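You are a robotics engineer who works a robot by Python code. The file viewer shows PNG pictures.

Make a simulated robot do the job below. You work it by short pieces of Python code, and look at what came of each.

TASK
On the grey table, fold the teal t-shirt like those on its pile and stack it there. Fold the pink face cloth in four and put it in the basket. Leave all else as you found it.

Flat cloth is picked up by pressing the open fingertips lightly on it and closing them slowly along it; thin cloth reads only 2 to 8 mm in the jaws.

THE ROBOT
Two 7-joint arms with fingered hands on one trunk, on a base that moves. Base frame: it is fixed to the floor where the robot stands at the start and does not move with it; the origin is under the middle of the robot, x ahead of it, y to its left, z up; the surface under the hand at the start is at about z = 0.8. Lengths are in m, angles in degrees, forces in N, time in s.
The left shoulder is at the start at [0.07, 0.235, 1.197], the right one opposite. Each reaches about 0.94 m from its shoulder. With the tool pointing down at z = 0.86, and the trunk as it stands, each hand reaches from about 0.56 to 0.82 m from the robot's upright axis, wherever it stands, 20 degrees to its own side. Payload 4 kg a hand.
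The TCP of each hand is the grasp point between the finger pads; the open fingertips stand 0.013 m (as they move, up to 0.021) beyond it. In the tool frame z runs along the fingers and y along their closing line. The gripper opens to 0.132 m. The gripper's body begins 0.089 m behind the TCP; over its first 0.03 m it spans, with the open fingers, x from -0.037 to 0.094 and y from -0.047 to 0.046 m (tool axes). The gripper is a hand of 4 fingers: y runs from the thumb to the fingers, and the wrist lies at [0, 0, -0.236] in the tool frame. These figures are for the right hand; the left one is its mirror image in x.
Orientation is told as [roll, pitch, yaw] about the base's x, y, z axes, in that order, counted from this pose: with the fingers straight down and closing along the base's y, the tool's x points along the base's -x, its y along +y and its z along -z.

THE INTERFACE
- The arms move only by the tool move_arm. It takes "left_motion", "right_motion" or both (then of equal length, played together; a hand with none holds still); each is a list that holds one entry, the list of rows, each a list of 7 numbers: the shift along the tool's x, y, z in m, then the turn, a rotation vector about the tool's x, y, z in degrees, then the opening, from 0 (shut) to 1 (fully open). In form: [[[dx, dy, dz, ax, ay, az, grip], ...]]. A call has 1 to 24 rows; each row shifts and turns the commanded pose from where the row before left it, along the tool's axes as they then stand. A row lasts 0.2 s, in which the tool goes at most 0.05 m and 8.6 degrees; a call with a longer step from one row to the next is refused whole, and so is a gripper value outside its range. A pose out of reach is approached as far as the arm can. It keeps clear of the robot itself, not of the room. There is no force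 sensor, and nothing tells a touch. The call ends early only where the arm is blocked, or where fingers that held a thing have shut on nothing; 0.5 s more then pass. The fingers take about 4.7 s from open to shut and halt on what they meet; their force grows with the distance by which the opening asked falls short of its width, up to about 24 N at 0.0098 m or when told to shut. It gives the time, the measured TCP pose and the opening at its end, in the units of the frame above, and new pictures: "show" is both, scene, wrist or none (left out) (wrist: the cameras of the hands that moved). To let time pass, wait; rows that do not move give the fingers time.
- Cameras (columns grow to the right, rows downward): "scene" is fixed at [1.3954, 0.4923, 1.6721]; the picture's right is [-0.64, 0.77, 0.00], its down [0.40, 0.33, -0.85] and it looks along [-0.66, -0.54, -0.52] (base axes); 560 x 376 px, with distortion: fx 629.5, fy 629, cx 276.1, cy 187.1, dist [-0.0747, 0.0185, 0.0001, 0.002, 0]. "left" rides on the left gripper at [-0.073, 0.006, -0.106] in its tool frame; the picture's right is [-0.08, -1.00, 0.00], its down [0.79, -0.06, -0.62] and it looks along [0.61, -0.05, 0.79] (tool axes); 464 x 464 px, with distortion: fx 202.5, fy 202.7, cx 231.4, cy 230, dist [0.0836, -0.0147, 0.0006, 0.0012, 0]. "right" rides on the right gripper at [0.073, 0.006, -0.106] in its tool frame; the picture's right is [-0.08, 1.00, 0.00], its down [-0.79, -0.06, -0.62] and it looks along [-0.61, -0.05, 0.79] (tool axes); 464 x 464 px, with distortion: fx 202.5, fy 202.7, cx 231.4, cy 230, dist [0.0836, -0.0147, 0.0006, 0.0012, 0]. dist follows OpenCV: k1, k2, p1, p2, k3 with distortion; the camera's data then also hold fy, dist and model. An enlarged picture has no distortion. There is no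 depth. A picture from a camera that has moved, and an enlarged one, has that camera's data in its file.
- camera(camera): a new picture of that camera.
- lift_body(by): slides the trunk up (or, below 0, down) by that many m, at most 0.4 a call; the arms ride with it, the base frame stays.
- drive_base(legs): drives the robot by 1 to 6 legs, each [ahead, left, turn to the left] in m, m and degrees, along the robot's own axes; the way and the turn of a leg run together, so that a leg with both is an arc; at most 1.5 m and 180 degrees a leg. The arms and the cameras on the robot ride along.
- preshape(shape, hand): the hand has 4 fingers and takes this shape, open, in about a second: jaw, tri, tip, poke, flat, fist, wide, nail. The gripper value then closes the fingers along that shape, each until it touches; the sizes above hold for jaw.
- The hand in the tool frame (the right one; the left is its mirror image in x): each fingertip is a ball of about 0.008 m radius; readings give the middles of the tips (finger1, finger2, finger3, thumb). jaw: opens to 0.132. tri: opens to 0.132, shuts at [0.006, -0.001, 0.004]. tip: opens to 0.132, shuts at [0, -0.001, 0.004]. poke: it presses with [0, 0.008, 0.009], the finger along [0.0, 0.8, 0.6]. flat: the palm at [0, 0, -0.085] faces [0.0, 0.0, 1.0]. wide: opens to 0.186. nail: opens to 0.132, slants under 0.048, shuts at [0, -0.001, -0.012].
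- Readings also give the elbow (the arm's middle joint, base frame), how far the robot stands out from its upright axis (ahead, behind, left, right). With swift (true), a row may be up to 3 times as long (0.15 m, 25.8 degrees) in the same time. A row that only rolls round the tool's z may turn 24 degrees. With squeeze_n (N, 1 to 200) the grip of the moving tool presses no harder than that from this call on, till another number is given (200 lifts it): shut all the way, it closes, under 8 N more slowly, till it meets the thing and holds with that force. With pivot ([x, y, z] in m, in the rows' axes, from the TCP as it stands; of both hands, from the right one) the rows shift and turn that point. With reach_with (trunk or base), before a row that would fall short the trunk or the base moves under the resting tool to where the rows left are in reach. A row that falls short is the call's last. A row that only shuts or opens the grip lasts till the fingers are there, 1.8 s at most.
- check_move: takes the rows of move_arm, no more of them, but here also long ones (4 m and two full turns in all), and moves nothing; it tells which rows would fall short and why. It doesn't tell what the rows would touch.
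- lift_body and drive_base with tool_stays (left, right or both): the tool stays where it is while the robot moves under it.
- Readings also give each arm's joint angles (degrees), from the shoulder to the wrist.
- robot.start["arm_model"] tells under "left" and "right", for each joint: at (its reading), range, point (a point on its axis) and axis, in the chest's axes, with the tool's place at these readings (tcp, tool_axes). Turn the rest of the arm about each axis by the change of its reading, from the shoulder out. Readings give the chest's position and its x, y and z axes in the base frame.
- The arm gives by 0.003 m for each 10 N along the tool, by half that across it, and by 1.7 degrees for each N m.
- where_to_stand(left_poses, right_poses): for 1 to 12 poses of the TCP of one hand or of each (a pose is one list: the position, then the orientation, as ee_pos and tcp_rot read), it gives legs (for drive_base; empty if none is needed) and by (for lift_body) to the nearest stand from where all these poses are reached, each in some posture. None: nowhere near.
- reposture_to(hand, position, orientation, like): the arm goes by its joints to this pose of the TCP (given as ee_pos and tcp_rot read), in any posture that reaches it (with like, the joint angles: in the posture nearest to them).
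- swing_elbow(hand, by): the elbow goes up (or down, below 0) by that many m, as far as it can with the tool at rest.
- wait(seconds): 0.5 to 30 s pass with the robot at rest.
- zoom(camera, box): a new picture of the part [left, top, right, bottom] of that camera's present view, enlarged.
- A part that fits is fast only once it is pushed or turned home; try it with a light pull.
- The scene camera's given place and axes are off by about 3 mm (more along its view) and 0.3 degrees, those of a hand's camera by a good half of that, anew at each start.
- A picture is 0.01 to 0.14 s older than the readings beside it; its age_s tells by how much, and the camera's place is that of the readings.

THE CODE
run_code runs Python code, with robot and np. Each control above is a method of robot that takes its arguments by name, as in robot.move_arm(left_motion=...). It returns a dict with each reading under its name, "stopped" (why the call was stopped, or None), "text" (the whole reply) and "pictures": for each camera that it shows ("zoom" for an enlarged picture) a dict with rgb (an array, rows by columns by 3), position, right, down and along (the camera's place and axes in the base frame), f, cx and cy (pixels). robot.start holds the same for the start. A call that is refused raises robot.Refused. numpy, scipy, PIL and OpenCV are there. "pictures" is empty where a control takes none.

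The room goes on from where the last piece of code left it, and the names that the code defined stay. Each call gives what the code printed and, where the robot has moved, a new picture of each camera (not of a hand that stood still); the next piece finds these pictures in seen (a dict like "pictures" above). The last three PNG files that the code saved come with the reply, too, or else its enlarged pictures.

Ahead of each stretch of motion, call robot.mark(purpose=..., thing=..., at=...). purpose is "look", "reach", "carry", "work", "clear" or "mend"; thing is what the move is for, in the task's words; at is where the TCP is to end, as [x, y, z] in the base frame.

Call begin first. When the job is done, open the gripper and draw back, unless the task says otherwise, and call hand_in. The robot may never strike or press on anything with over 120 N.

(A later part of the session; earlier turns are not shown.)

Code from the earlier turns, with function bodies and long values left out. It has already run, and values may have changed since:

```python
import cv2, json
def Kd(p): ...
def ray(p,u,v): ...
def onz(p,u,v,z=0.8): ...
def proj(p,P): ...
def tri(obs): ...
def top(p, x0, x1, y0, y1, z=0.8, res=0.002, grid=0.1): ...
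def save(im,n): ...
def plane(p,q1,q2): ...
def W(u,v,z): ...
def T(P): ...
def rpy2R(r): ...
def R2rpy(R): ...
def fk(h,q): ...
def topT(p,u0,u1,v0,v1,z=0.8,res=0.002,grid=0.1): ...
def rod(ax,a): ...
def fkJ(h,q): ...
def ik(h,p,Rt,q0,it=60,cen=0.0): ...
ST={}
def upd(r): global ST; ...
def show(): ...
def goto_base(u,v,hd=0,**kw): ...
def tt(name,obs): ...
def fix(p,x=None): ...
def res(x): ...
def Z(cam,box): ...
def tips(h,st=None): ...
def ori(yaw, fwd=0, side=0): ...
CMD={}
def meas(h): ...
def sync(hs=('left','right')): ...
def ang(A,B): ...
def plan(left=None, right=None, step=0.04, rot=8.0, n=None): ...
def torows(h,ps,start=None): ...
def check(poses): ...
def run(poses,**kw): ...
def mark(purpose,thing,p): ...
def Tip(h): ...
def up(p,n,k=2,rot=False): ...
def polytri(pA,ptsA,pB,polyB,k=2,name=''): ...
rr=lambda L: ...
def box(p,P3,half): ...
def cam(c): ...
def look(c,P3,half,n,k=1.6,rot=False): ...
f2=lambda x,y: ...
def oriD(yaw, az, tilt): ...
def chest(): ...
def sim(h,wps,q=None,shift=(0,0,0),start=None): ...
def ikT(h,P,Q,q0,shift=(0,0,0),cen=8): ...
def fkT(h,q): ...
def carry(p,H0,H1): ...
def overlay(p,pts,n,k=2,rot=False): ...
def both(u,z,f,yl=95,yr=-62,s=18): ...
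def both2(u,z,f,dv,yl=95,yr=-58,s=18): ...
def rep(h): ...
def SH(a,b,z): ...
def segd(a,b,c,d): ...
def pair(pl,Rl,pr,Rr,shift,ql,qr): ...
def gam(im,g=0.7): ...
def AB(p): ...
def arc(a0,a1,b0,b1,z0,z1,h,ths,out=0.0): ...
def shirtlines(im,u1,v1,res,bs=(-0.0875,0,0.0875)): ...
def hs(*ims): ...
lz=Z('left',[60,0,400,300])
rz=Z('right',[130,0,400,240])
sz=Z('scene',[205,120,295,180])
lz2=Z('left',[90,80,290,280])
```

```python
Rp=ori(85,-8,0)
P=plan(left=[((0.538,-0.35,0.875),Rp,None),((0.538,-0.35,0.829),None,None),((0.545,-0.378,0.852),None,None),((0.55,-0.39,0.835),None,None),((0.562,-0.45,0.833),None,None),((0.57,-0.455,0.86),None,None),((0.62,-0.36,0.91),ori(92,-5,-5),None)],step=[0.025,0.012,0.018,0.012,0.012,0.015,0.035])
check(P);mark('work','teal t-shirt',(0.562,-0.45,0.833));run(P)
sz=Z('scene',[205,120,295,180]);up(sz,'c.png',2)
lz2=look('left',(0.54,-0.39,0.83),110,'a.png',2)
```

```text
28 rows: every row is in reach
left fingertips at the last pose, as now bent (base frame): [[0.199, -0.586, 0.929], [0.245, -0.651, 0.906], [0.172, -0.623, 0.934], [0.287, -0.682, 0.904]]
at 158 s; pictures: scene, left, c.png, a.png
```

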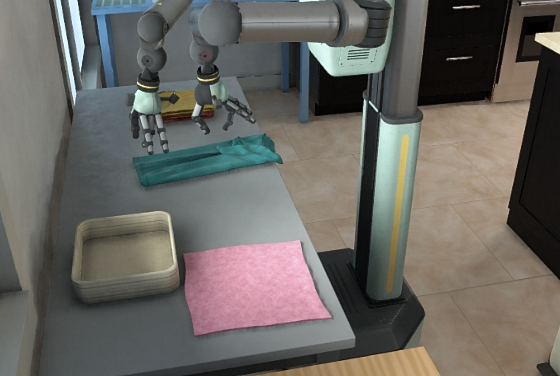

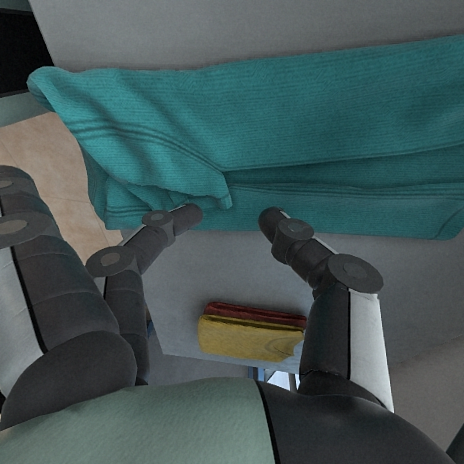

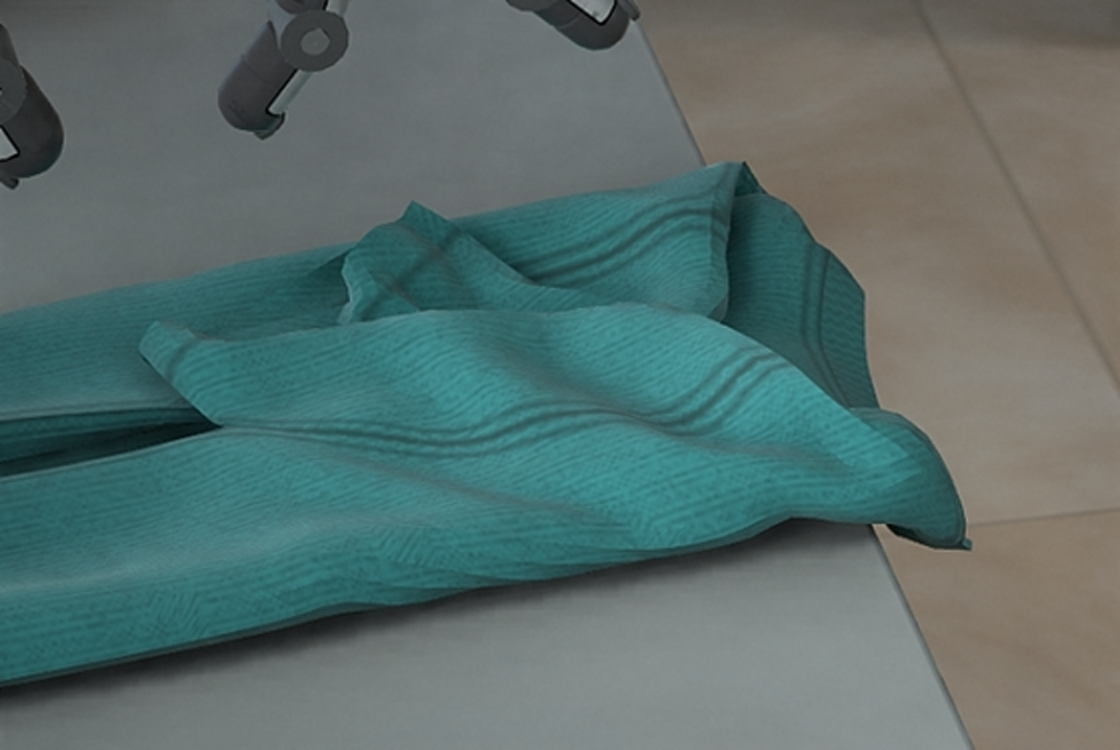

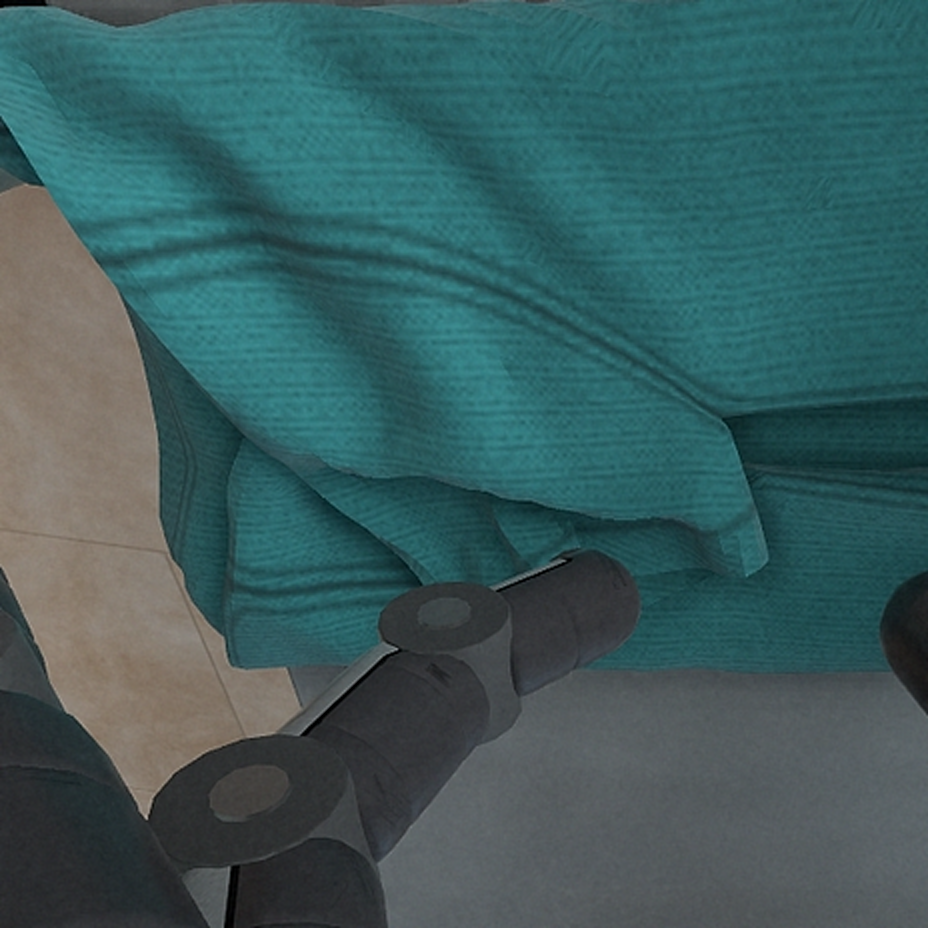

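```python
polytri(sz,[(440,310),(620,305),(330,328)],lz2,[(300,455),(400,480),(500,500),(600,520),(690,525)],name='ridge')
HLh=ori(97,-7,-8);HRh=ori(97,-7,8)
gl=SH(0.0185,0.062,0.818);gr=SH(0.0185,-0.062,0.818)
P=plan(left=[(gl+[0,0,0.05],HLh,0.255)],right=[(gr+[0,0,0.05],HRh,0.255)],step=0.03)
P2=plan(left=[(gl+[0,0,0.05],HLh,0.255),(gl,HLh,0.255),(SH(0.2,0.062,0.99),ori(97,8,-8),0),(SH(0.395,0.062,0.845),ori(97,20,-8),0)],right=[(gr+[0,0,0.05],HRh,0.255),(gr,HRh,0.255),(SH(0.2,-0.062,0.99),ori(97,8,8),0),(SH(0.395,-0.062,0.845),ori(97,20,8),0)],step=0.05)
check(P2)
```

```text
ridge (440, 310) [ 0.5457 -0.3983  0.8327] 0.0004
ridge (620, 305) [ 0.5031 -0.3963  0.8298] 0.0002
ridge (330, 328) [ 0.5717 -0.4035  0.8282] 0.0002
22 rows: left hand would fall short: row 22 (row 22: the arm would meet the robot's body; short by 0.036 m and 2.0 degrees; the last pose is in reach with the trunk moved by 0.05 m; with reach_with the robot looks for a place from which the rows are in reach)
right hand would fall short: row 20, 21, 22 (row 20: joint 4, 5 at its end (1 is at the shoulder); short by 0.008 m and 0.0 degrees; the last pose is in reach with the trunk moved by 0.05 m; with reach_with the robot looks for a place from which the rows are in reach)
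left fingertips at the last pose, as now bent (base frame): [[0.077, -0.467, 0.818], [0.131, -0.527, 0.83], [0.052, -0.504, 0.827], [0.175, -0.551, 0.849]]
right fingertips at the last pose, as now bent (base frame): [[-0.009, -0.611, 0.817], [0.069, -0.631, 0.831], [0.014, -0.571, 0.821], [0.111, -0.657, 0.85]]
at 158 s; pictures: scene
```

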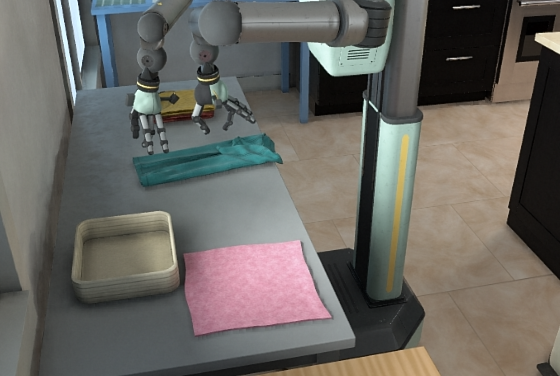

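```python
mark('reach','teal t-shirt',gl)
run(P);show()
lz=Z('left',[110,40,350,280]);rz=Z('right',[110,40,350,280])
save(hs(gam(topT(lz,0.76,0.90,-0.37,-0.23,z=0.815,res=0.00025,grid=0.02)),gam(topT(rz,0.76,0.90,-0.47,-0.33,z=0.815,res=0.00025,grid=0.02))),'a.png')
print(Tip('left').round(3),Tip('right').round(3))
```

```text
left T [ 0.824  -0.2836  0.8682] rpyT [ 7.9  7.2 97.5] w 0.033 q [94.4, 10.6, -117.3, 61.7, -65.4, 26.2, -28.8]
right T [ 0.8397 -0.4049  0.8689] rpyT [ 5.9 -8.6 96.6] w 0.0333 q [94.5, 2.7, -121.9, 52.5, -63.9, 32.3, -42.7]
base T [ 0.206 -0.356  0.   ] -0.0 chest [-0.0532, -0.4135, 1.2576] t 160.5
[[ 0.722 -0.271  0.891]
 [ 0.8   -0.287  0.867]
 [ 0.729 -0.316  0.897]
 [ 0.85  -0.281  0.861]] [[ 0.742 -0.442  0.889]
 [ 0.815 -0.407  0.867]
 [ 0.739 -0.397  0.894]
 [ 0.865 -0.401  0.862]]
at 161 s; pictures: scene, right, left, a.png
```

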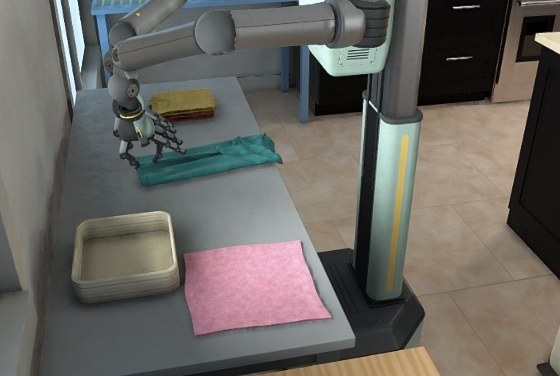

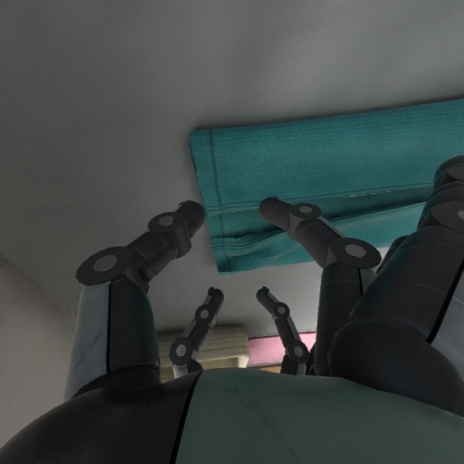

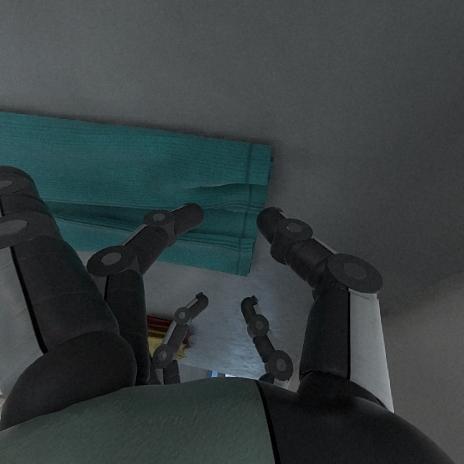

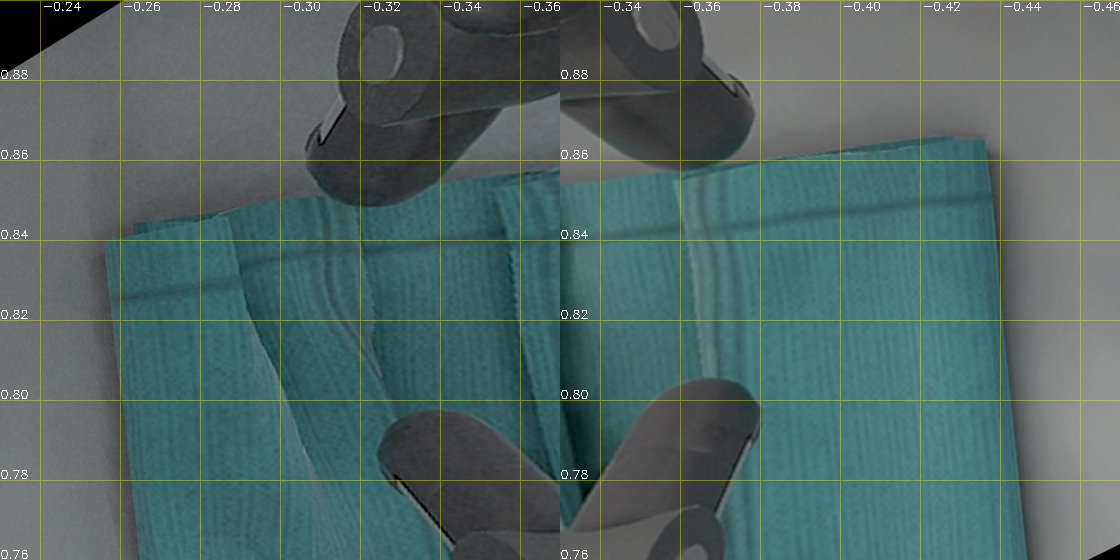

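```python
gl=np.array([0.827,-0.2835,0.818]);gr=np.array([0.8455,-0.413,0.818])
run(plan(left=[(gl+[0,0,0.015],None,0.255),(gl,None,0.255)],right=[(gr+[0,0,0.015],None,0.255),(gr,None,0.255)],step=[0.02,0.0075]));rep('left');rep('right')
look('left',gl,90,'a.png',1.4);look('right',gr,90,'b.png',1.4)
mark('work','teal t-shirt',gl)
run(plan(left=[(gl,None,0.0)],right=[(gr,None,0.0)],n=9),squeeze_n=16);rep('left');rep('right')
```

```text
off left [0.0014 0.0003 0.0023] 0.5
 off right [0.0019 0.0008 0.0022] 0.4
left cmd [ 0.827  -0.2835  0.818 ] meas [ 0.8284 -0.2832  0.8203] w 0.0333 [[-0.0228, 0.1026, -0.0119], [-0.0003, 0.0241, 0.0049], [0.0233, 0.1014, -0.0127], [0.0, -0.0257, 0.0036]] 161.8
right cmd [ 0.8455 -0.413   0.818 ] meas [ 0.8474 -0.4122  0.8202] w 0.0333 [[0.0227, 0.1032, -0.0131], [-0.0006, 0.0246, 0.0048], [-0.0228, 0.101, -0.0112], [-0.0004, -0.0264, 0.0039]] 161.8
left cmd [ 0.827  -0.2835  0.818 ] meas [ 0.8272 -0.2836  0.8181] w 0.0092 [[-0.0232, 0.0784, 0.0048], [-0.0001, 0.006, 0.0029], [0.0219, 0.0773, 0.0038], [0.0, -0.0109, 0.0026]] 165.1
right cmd [ 0.8455 -0.413   0.818 ] meas [ 0.846  -0.4132  0.8179] w 0.007 [[0.0227, 0.0775, 0.004], [-0.0002, 0.0076, 0.0031], [-0.0234, 0.0778, 0.0043], [0.0004, -0.0099, 0.0033]] 165.1
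at 165 s; pictures: scene, right, left, a.png, b.png
```

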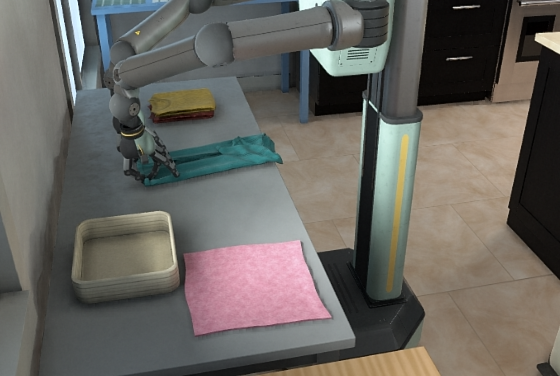

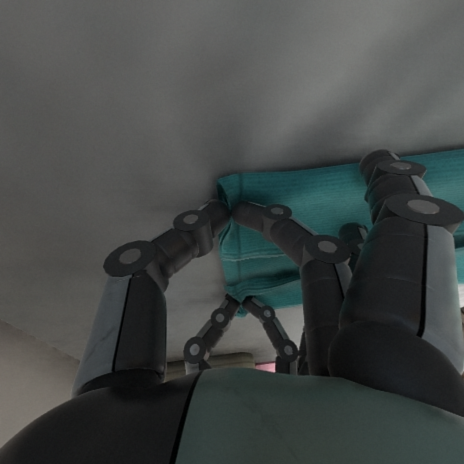

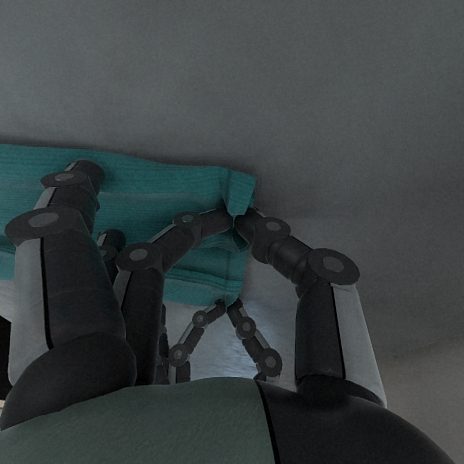

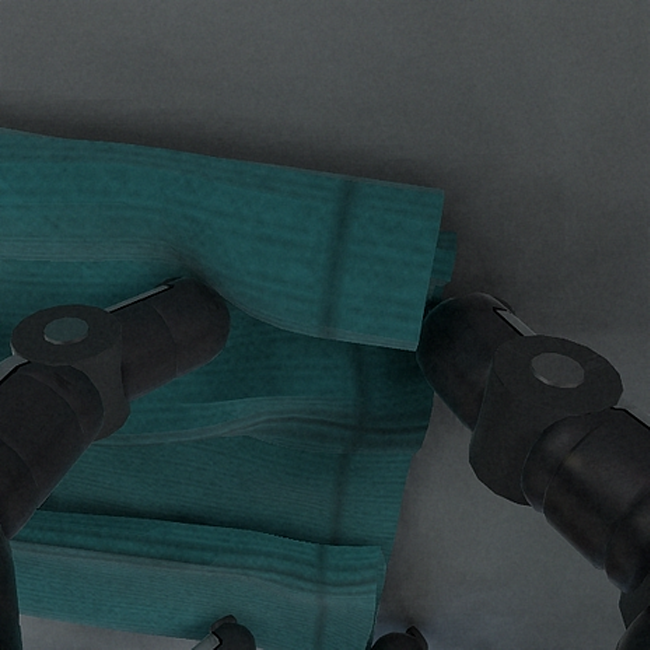

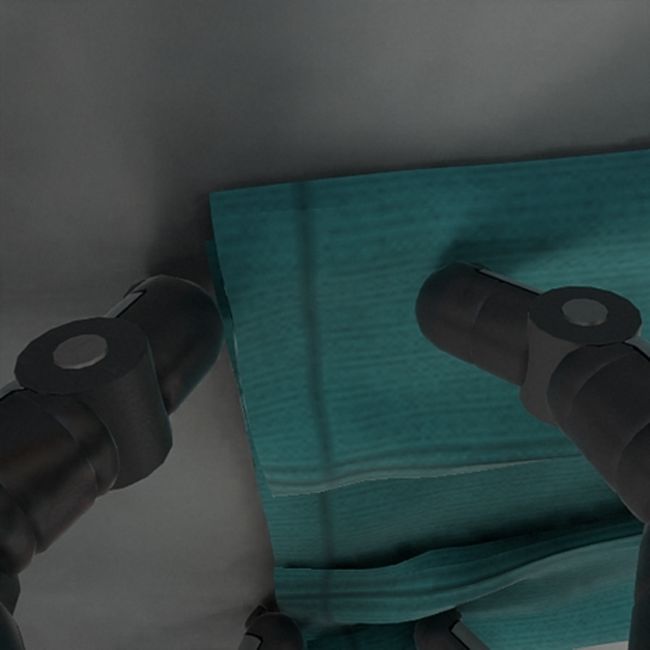

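```python
aL,bL=AB(gl);aR,bR=AB(gr);print(aL,bL,aR,bR)
def hem(a,z,f,g=0,db=0): return (SH(a,bL+db,z),ori(97,f,-8),g),(SH(a,bR+db,z),ori(97,f,8),g)
wp=[hem(0.02,0.84,-6),hem(0.05,0.89,0),hem(0.115,0.945,8)]
mark('work','teal t-shirt',wp[-1][0][0])
run(plan(left=[w[0] for w in wp],right=[w[1] for w in wp],step=[0.011,0.02,0.025]));rep('left');rep('right')
s21=look('scene',(0.68,-0.36,0.86),85,'c.png',2)
up(Z('left',[120,60,340,320]),'a.png',1.8);up(Z('right',[120,60,340,320]),'b.png',1.8)
```

```text
0.015629500000000015 0.06136350000000006 0.013067249999999943 -0.06942224999999996
left cmd [ 0.7284 -0.2956  0.945 ] meas [ 0.7281 -0.2958  0.9445] w 0.009 [[-0.0232, 0.0784, 0.0048], [-0.0001, 0.006, 0.0029], [0.0219, 0.0773, 0.0038], [0.0, -0.0109, 0.0026]] 168.4
right cmd [ 0.7443 -0.4254  0.945 ] meas [ 0.7439 -0.4252  0.9453] w 0.0067 [[0.0227, 0.0775, 0.004], [-0.0002, 0.0076, 0.0031], [-0.0234, 0.0778, 0.0043], [0.0004, -0.0099, 0.0033]] 168.4
at 170 s; pictures: scene, right, left, c.png, a.png, b.png
```

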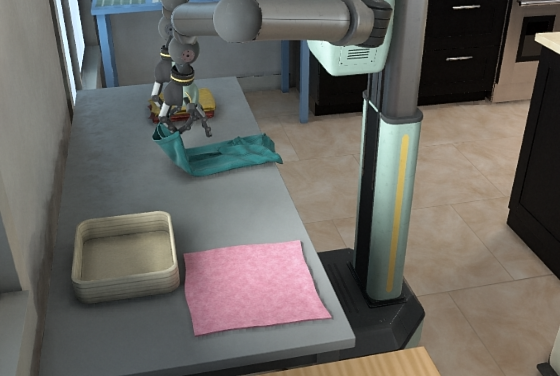

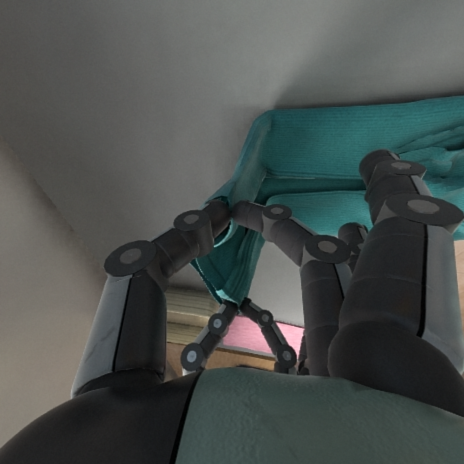

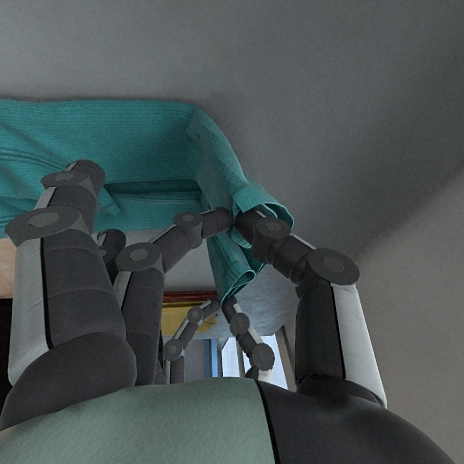

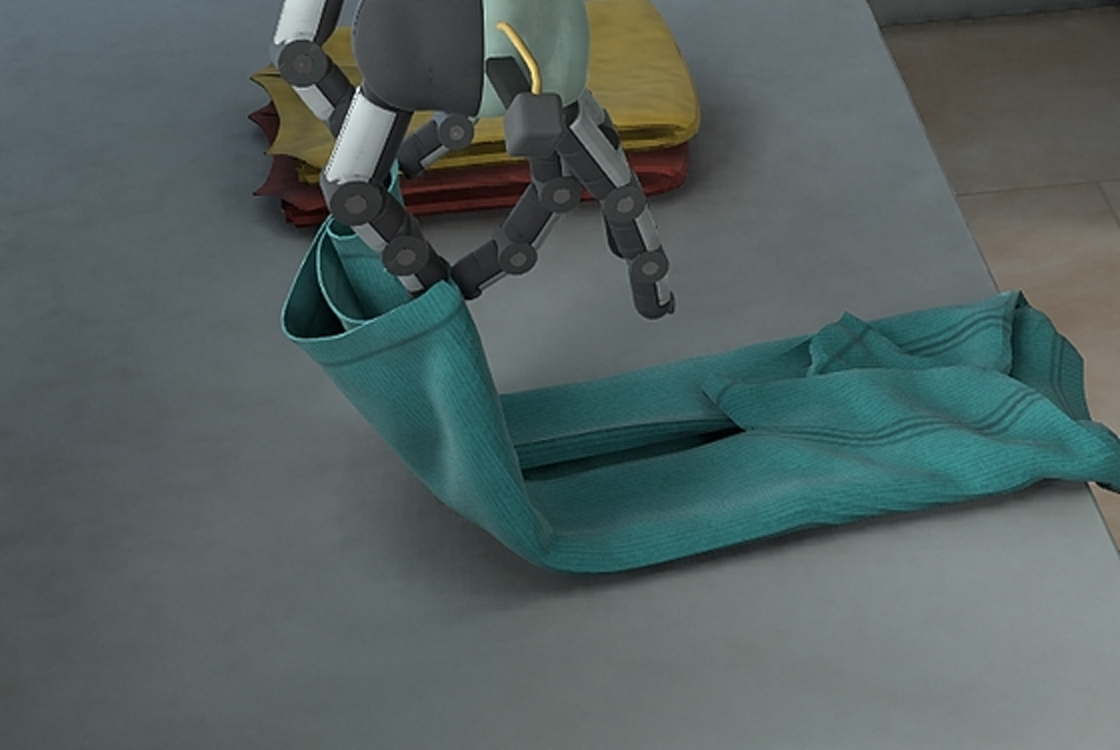

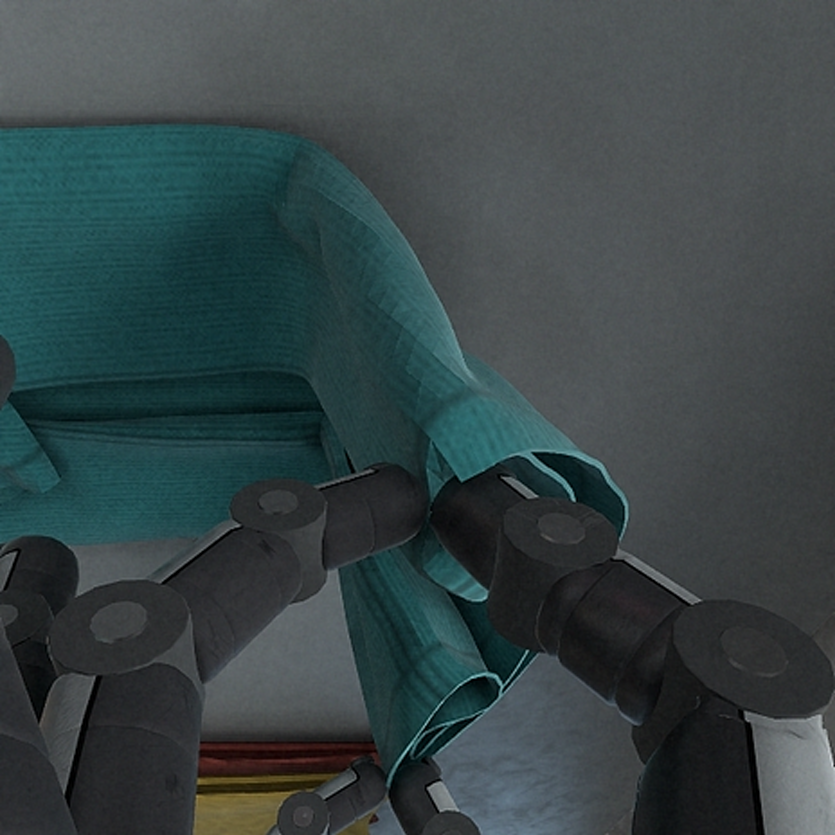

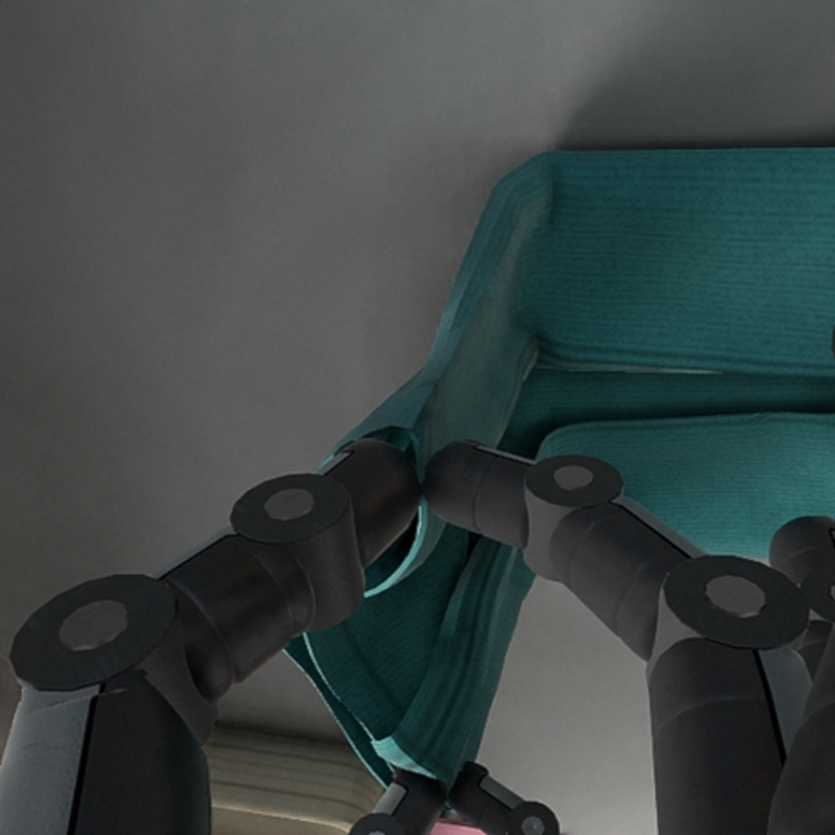

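```python
mark('work','teal t-shirt',SH(0.315,bL,0.945))
upd(robot.drive_base(legs=[[-0.1985,-0.024,0]]));sync();show()
print(AB(CMD['left'][0]),AB(CMD['right'][0]))
s21=look('scene',(0.58,-0.38,0.86),75,'c.png',2)
```

```text
left T [ 0.5321 -0.3197  0.9449] rpyT [-7.2  8.8 96.1] w 0.009 q [103.2, 27.1, -108.0, 108.6, -65.9, 0.4, -1.9]
right T [ 0.5481 -0.4494  0.9456] rpyT [-8.9 -6.7 97.3] w 0.0067 q [103.9, 26.2, -109.4, 105.0, -64.8, 2.3, -18.2]
base T [ 0.011 -0.382  0.   ] -0.1 chest [-0.2222, -0.3101, 1.2587] t 172.3
[0.31271924 0.06145748] [ 0.31264323 -0.06925493]
at 173 s; pictures: scene, right, left, c.png
```

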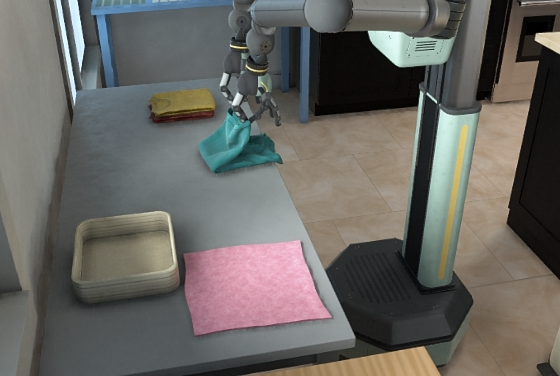

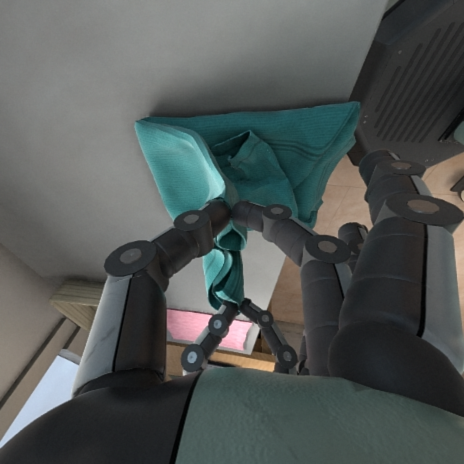

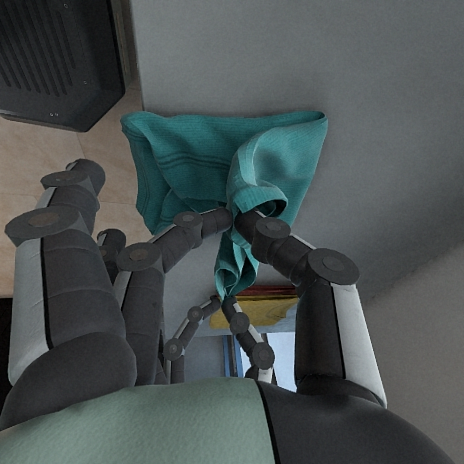

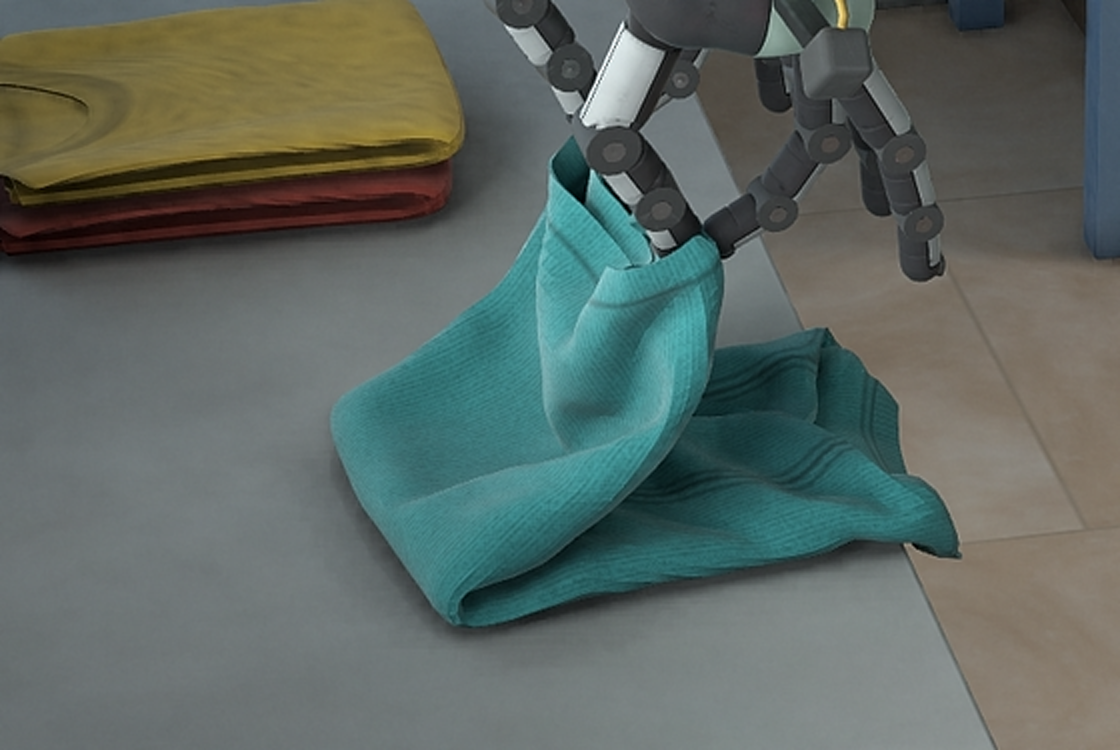

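```python
def hem2(a,z,f,bl,br,g=0): return (SH(a,bl,z),ori(97,f,-8),g),(SH(a,br,z),ori(97,f,8),g)
wp=[hem2(0.355,0.905,22,0.068,-0.081),hem2(0.378,0.87,35,0.069,-0.084),hem2(0.386,0.848,45,0.069,-0.084)]
P=plan(left=[w[0] for w in wp],right=[w[1] for w in wp],step=0.016,rot=5);check(P)
mark('work','teal t-shirt',wp[-1][0][0]);run(P);rep('left');rep('right')
s22=look('scene',(0.55,-0.38,0.83),65,'c.png',2)
up(Z('left',[120,60,400,340]),'a.png',1.8);up(Z('right',[60,60,340,340]),'b.png',1.8)
```

```text
10 rows: every row is in reach
left fingertips at the last pose, as now bent (base frame): [[0.126, -0.495, 0.787], [0.16, -0.535, 0.842], [0.1, -0.532, 0.796], [0.171, -0.54, 0.855]]
right fingertips at the last pose, as now bent (base frame): [[0.028, -0.659, 0.789], [0.081, -0.665, 0.84], [0.051, -0.619, 0.79], [0.091, -0.671, 0.853]]
left cmd [ 0.4585 -0.3211  0.848 ] meas [ 0.459  -0.3215  0.8481] w 0.007 [[-0.0232, 0.0784, 0.0048], [-0.0001, 0.006, 0.0029], [0.0219, 0.0773, 0.0038], [0.0, -0.0109, 0.0026]] 175.4
right cmd [ 0.4771 -0.473   0.848 ] meas [ 0.4774 -0.4736  0.848 ] w 0.0053 [[0.0227, 0.0775, 0.004], [-0.0001, 0.0071, 0.0027], [-0.0234, 0.0778, 0.0043], [0.0005, -0.0106, 0.0026]] 175.4
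at 177 s; pictures: scene, right, left, c.png, a.png, b.png
```

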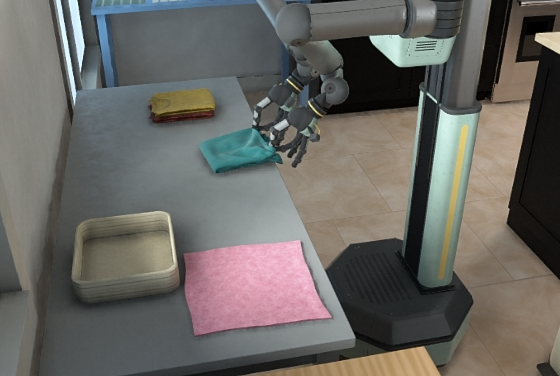

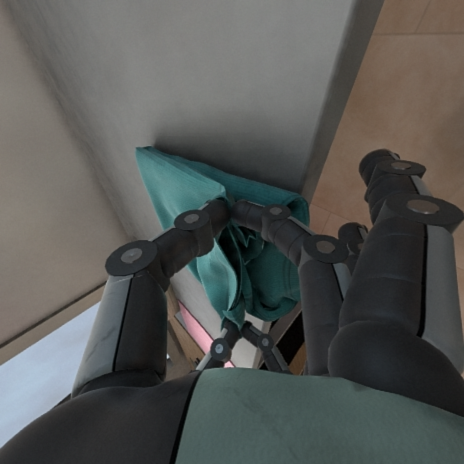

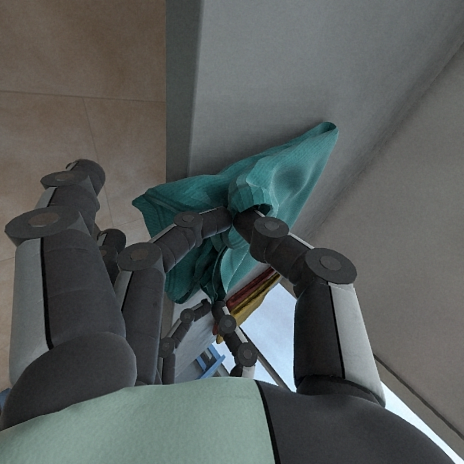

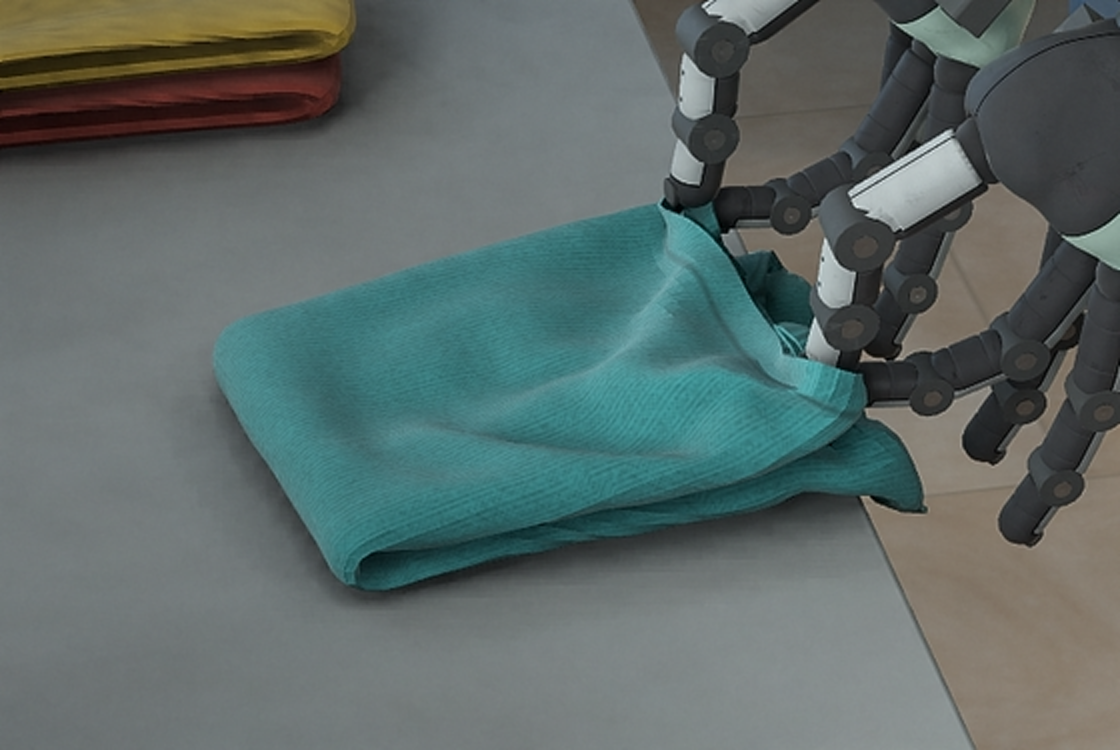

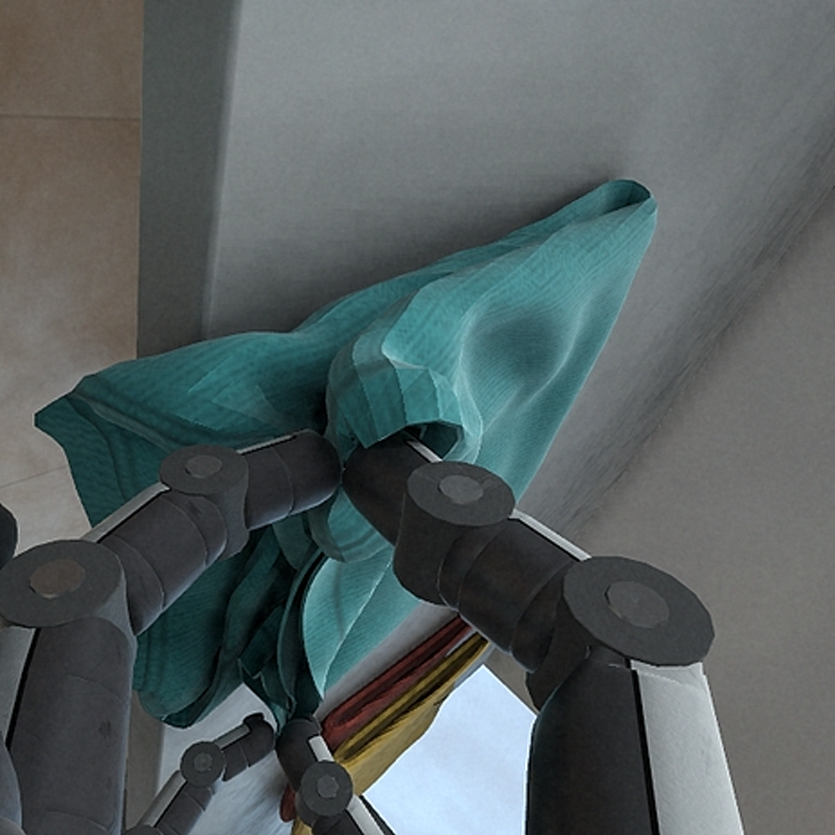

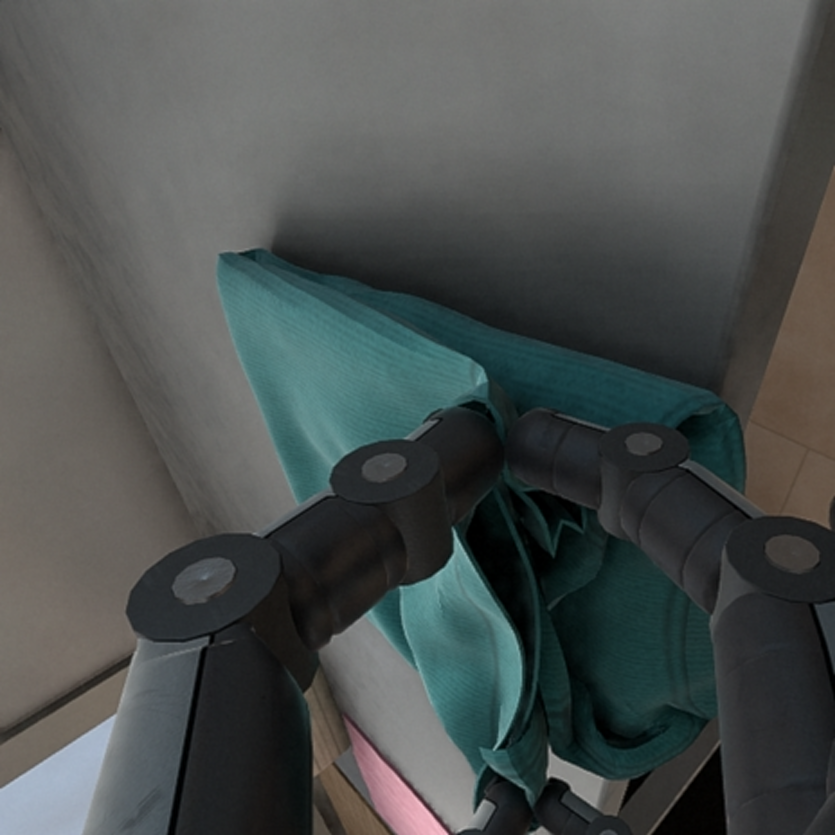

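```python
la_=Z('left',[120,60,400,340]);ra_=Z('right',[60,60,340,340])
for nm,o in (('fold L',[(s22,345/2,580/2),(la_,652/1.8,198/1.8)]),('fold R',[(s22,218/2,345/2),(ra_,222/1.8,257/1.8)]),('neck tip L',[(s22,926/2,510/2),(la_,35/1.8,417/1.8)]),('sh corner R',[(s22,772/2,253/2),(ra_,725/1.8,400/1.8)])):
    print('    ab',AB(tt(nm,o)).round(3))
```

```text
fold L [ 0.639  -0.2881  0.8158] [0.0032, 0.0032]
    ab [0.203 0.08 ]
fold R [ 0.6619 -0.4545  0.8213] [0.0021, 0.0021]
    ab [ 0.2   -0.088]
neck tip L [ 0.4274 -0.3482  0.7797] [0.0012, 0.0012]
    ab [0.42  0.046]
sh corner R [ 0.4522 -0.488   0.8162] [0.0019, 0.0019]
    ab [ 0.413 -0.096]
at 178 s; pictures: 314_zoom.png, 315_zoom.png
```

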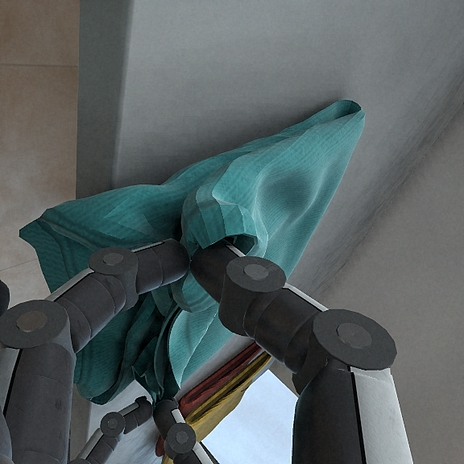

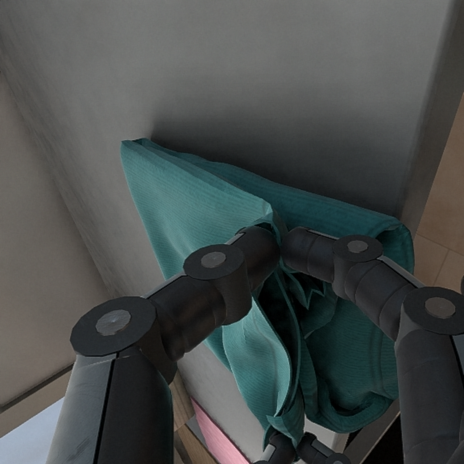

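```python
wp=[hem2(0.404,0.843,50,0.068,-0.083)]
run(plan(left=[w[0] for w in wp],right=[w[1] for w in wp],step=0.007,rot=5))
mark('clear','teal t-shirt',SH(0.47,0.06,0.85))
wp=[hem2(0.410,0.842,52,0.068,-0.083,0.17),hem2(0.445,0.846,55,0.068,-0.083,0.2),hem2(0.475,0.85,58,0.062,-0.075,0.35)]
P=plan(left=[w[0] for w in wp],right=[w[1] for w in wp],step=0.012,rot=5,n=[6,3,4]);check(P);run(P);rep('left');rep('right')
s23=look('scene',(0.55,-0.38,0.83),65,'c.png',2)
la_=Z('left',[140,80,400,340]);ra_=Z('right',[60,80,320,340]);up(la_,'a.png',2);up(ra_,'b.png',2)
```

```text
off left [ 0.0066 -0.0007  0.0025] 2.0
13 rows: left hand would fall short: row 3, 7, 8, 9, 10, 11, 12, 13 (row 3: joint 3, 5 at its end (1 is at the shoulder); short by 0.003 m and 1.0 degrees; another posture of the arm reaches the last pose; with reach_with the robot looks for a place from which the rows are in reach)
left fingertips at the last pose, as now bent (base frame): [[0.062, -0.467, 0.785], [0.087, -0.501, 0.847], [0.034, -0.502, 0.793], [0.097, -0.504, 0.862]]
right fingertips at the last pose, as now bent (base frame): [[-0.033, -0.614, 0.782], [0.012, -0.613, 0.841], [-0.009, -0.575, 0.78], [0.019, -0.617, 0.856]]
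 off left [ 0.076   0.0137 -0.0043] 10.1
 off right [ 0.0675  0.0006 -0.0079] 7.0
SHORT clock: 180.7
left_ee_pos: [0.1513, -0.5317, 0.8457]
left_tcp_rot: [-47.3, 10.5, 54.5]
left_gripper_width: 0.0105
left_shape: tip
left_fingertips: [[-0.023, 0.0986, -0.0093], [-0.0004, 0.0139, 0.0047], [0.0236, 0.0993, -0.008], [-0.0007, -0.015, 0.0046]]
left_joint angles: [97.3, -21.5, -146.5, 126.9, -84.9, -56.6, 84.7]
left_elbow: [0.1349, -0.4761, 1.2729]
left hand out of reach, approached as far as the arm can: row 3 (row 3: joint 3, 5 at its end (1 is at the shoulder); short by 0.003 m and 1.0 degrees)
right_ee_pos: [0.0658, -0.6541, 0.8421]
right_tcp_rot: [-51.3, 0.3, 58.9]
right_gripper_
Traceback (most recent call last):
  File "code84", line 6, in <module>
    P=plan(left=[w[0] for w in wp],right=[w[1] for w in wp],step=0.012,rot=5,n=[6,3,4]);check(P);run(P);rep('left');rep('right')
                                                                                                 ~~~^^^
  File "code12", line 56, in run
    print('SHORT',r['text'][:600]);sync(list(poses));raise RuntimeError('move fell short')
                                                     ^^^^^^^^^^^^^^^^^^^^^^^^^^^^^^^^^^^^^
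RuntimeError: move fell short
at 181 s; pictures: scene, right, left
```

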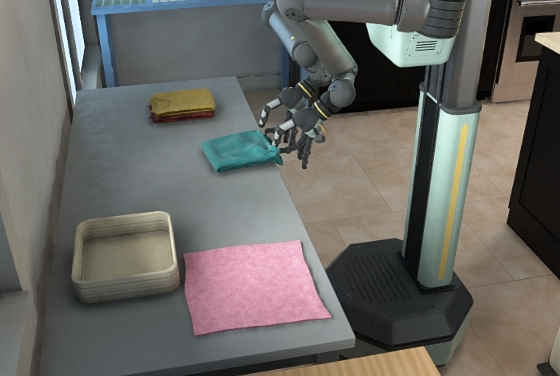

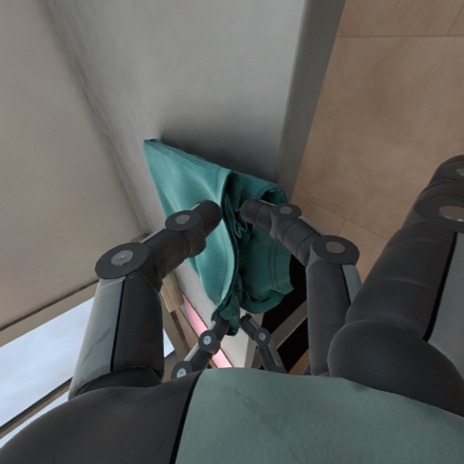

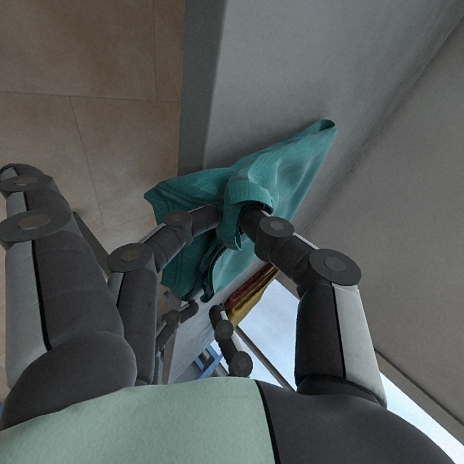

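```python
show()
def manifold(h,q,sgn,n=40):
    c,Rc=chest();P,R,_=fk(h,q);q=np.array(q,float);prev=None
    for i in range(n):
        J=fkJ(h,q)[3];v=np.linalg.svd(J)[2][-1]
        if prev is None: v=v*np.sign(v[1])*sgn
        elif v@prev<0: v=-v
        prev=v;q=q+6*v
        for _ in range(4):
            P2,R2,_,J=fkJ(h,q);q=q+np.degrees(np.linalg.pinv(J)@np.r_[P-P2,0.2*cv2.Rodrigues(R@R2.T)[0].ravel()])
        if i%4==3: print(q.round(0),fkT(h,q)[2][3].round(3))
manifold('left',ST['left_joint angles'],1,56)
```

```text
left T [ 0.447  -0.3252  0.8457] rpyT [-47.3  10.5  92.6] w 0.0105 q [97.3, -21.5, -146.5, 126.9, -84.9, -56.6, 84.7]
right T [ 0.4552 -0.4743  0.8421] rpyT [-51.3   0.3  97. ] w 0.0127 q [60.8, 32.3, -103.9, 128.5, -73.0, -89.0, -10.0]
base T [ 0.011 -0.382  0.   ] -0.1 chest [-0.2235, -0.3103, 1.2585] t 180.7
[  88.   -9. -138.  126. -100.  -62.   82.] [ 0.421 -0.224  1.225]
[  78.   -1. -129.  124. -117.  -67.   83.] [ 0.419 -0.175  1.17 ]
[  69.    4. -121.  122. -135.  -71.   90.] [ 0.403 -0.148  1.119]
[  62.    6. -118.  121. -153.  -74.  103.] [ 0.384 -0.138  1.083]
[  57.    7. -117.  120. -171.  -75.  118.] [ 0.368 -0.129  1.057]
[  53.    9. -117.  120. -188.  -75.  134.] [ 0.352 -0.117  1.038]
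[  49.   13. -116.  121. -206.  -74.  149.] [ 0.334 -0.098  1.021]
[  43.   17. -112.  122. -224.  -72.  162.] [ 0.308 -0.073  1.002]
[  34.   21. -103.  124. -241.  -68.  170.] [ 0.265 -0.049  0.977]
[  22.   23.  -89.  125. -256.  -63.  172.] [ 0.208 -0.04   0.95 ]
[   9.   21.  -75.  126. -269.  -59.  170.] [ 0.143 -0.05   0.928]
[  -4.   15.  -62.  127. -282.  -54.  166.] [ 0.076 -0.08   0.916]
[ -15.    6.  -49.  128. -295.  -50.  161.] [ 0.011 -0.129  0.917]
[ -25.   -5.  -38.  129. -308.  -46.  154.] [-0.041 -0.196  0.937]
at 181 s; pictures: none, as the robot has not moved
```

```python
def oriS(tilt,az): return oriD(90+az,az,tilt)
for back in (0.12,0.16):
    sh=np.array([-back,-0.015,0]);print(back)
    for h,b_,az in(('left',0.055,-8),('right',-0.065,20)):
        p,R=CMD[h][:2]
        sim(h,[(SH(0.46,b_,0.83),oriS(56,az)),(SH(0.395,b_,0.825),oriS(56,az)),(SH(0.36,b_,0.95),oriS(40,az)),(SH(0.33,b_,1.09),oriS(15,az))],shift=sh,start=(p+sh,R))
```

```text
0.12
left [ 0.39 -0.34  0.83] [  89.   -8. -143.  115.  -82.  -70.   49.] err 0.003 0.0 elbow [ 0.3  -0.23  1.23]
left [ 0.45 -0.34  0.82] [  94.    8. -144.  111.  -31.  -69.   -8.] err 0.0 0.0 elbow [ 0.31 -0.13  1.26]
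left [ 0.49 -0.33  0.95] [  93.   28. -104.  113.  -67.  -41.  -17.] err 0.0 0.0 elbow [ 0.28 -0.03  1.27]
left [ 0.52 -0.33  1.09] [ 118.   17. -109.   87.  -74.   14.  -28.] err 0.0 0.0 elbow [ 0.27 -0.09  1.41]
right [ 0.4  -0.46  0.83] [  80.   30. -145.  119.   42.  -62.  -98.] err 0.004 0.0 elbow [ 0.26 -0.79  1.18]
right [ 0.47 -0.46  0.82] [  67.   39. -117.  110.   18.  -53.  -98.] err 0.0 0.0 elbow [ 0.22 -0.83  1.13]
right [ 0.5  -0.45  0.95] [ 74.  35. -80. 110. -65. -42. -50.] err 0.0 0.0 elbow [ 0.25 -0.8   1.18]
right [ 0.53 -0.45  1.09] [ 113.   16. -103.   80.  -76.   13.  -45.] err 0.0 0.0 elbow [ 0.28 -0.7   1.39]
0.16
left [ 0.39 -0.34  0.83] [  93.    4. -141.  113.  -50.  -71.   11.] err 0.0 0.0 elbow [ 0.27 -0.16  1.25]
left [ 0.45 -0.34  0.82] [  92.   13. -142.  106.  -19.  -64.  -24.] err 0.0 0.0 elbow [ 0.27 -0.1   1.25]
left [ 0.49 -0.33  0.95] [ 89.  28. -98. 105. -64. -40. -28.] err 0.0 0.0 elbow [ 0.24 -0.02  1.25]
left [ 0.52 -0.33  1.09] [ 115.   14. -108.   74.  -76.   14.  -36.] err 0.0 0.0 elbow [ 0.24 -0.11  1.39]
right [ 0.4  -0.46  0.83] [  76.   36. -132.  115.   25.  -56.  -93.] err 0.0 0.0 elbow [ 0.2  -0.82  1.17]
right [ 0.47 -0.46  0.82] [  66.   38. -111.  104.   10.  -48.  -93.] err 0.0 0.0 elbow [ 0.18 -0.82  1.13]
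right [ 0.5  -0.45  0.95] [ 74.  33. -79. 102. -61. -39. -57.] err 0.0 0.0 elbow [ 0.22 -0.79  1.18]
right [ 0.53 -0.45  1.09] [ 110.   11. -102.   66.  -78.   13.  -54.] err 0.0 0.0 elbow [ 0.25 -0.67  1.37]
at 181 s; pictures: none, as the robot has not moved
```

```python
run(plan(left=[(None,None,0.17)],right=[(None,None,0.17)]))
mark('clear','teal t-shirt',(0.29,-0.335,0.845))
upd(robot.drive_base(legs=[[-0.16,-0.012,0]]));sync();show()
s23=look('scene',(0.55,-0.38,0.83),65,'c.png',2)
la_=look('left',(0.5,-0.39,0.82),75,'a.png',2);ra_=look('right',(0.5,-0.39,0.82),75,'b.png',2)
```

```text
left T [ 0.2844 -0.3367  0.8448] rpyT [-47.3  10.5  92.6] w 0.0225 q [97.2, -21.6, -146.5, 126.8, -84.9, -56.6, 84.6]
right T [ 0.2933 -0.4858  0.8424] rpyT [-51.3   0.3  97. ] w 0.0227 q [61.1, 32.3, -104.1, 128.5, -73.1, -88.9, -9.6]
base T [-0.152 -0.393  0.   ] -0.5 chest [-0.3581, -0.2192, 1.2584] t 183.8
at 184 s; pictures: scene, right, left, c.png, a.png, b.png
```

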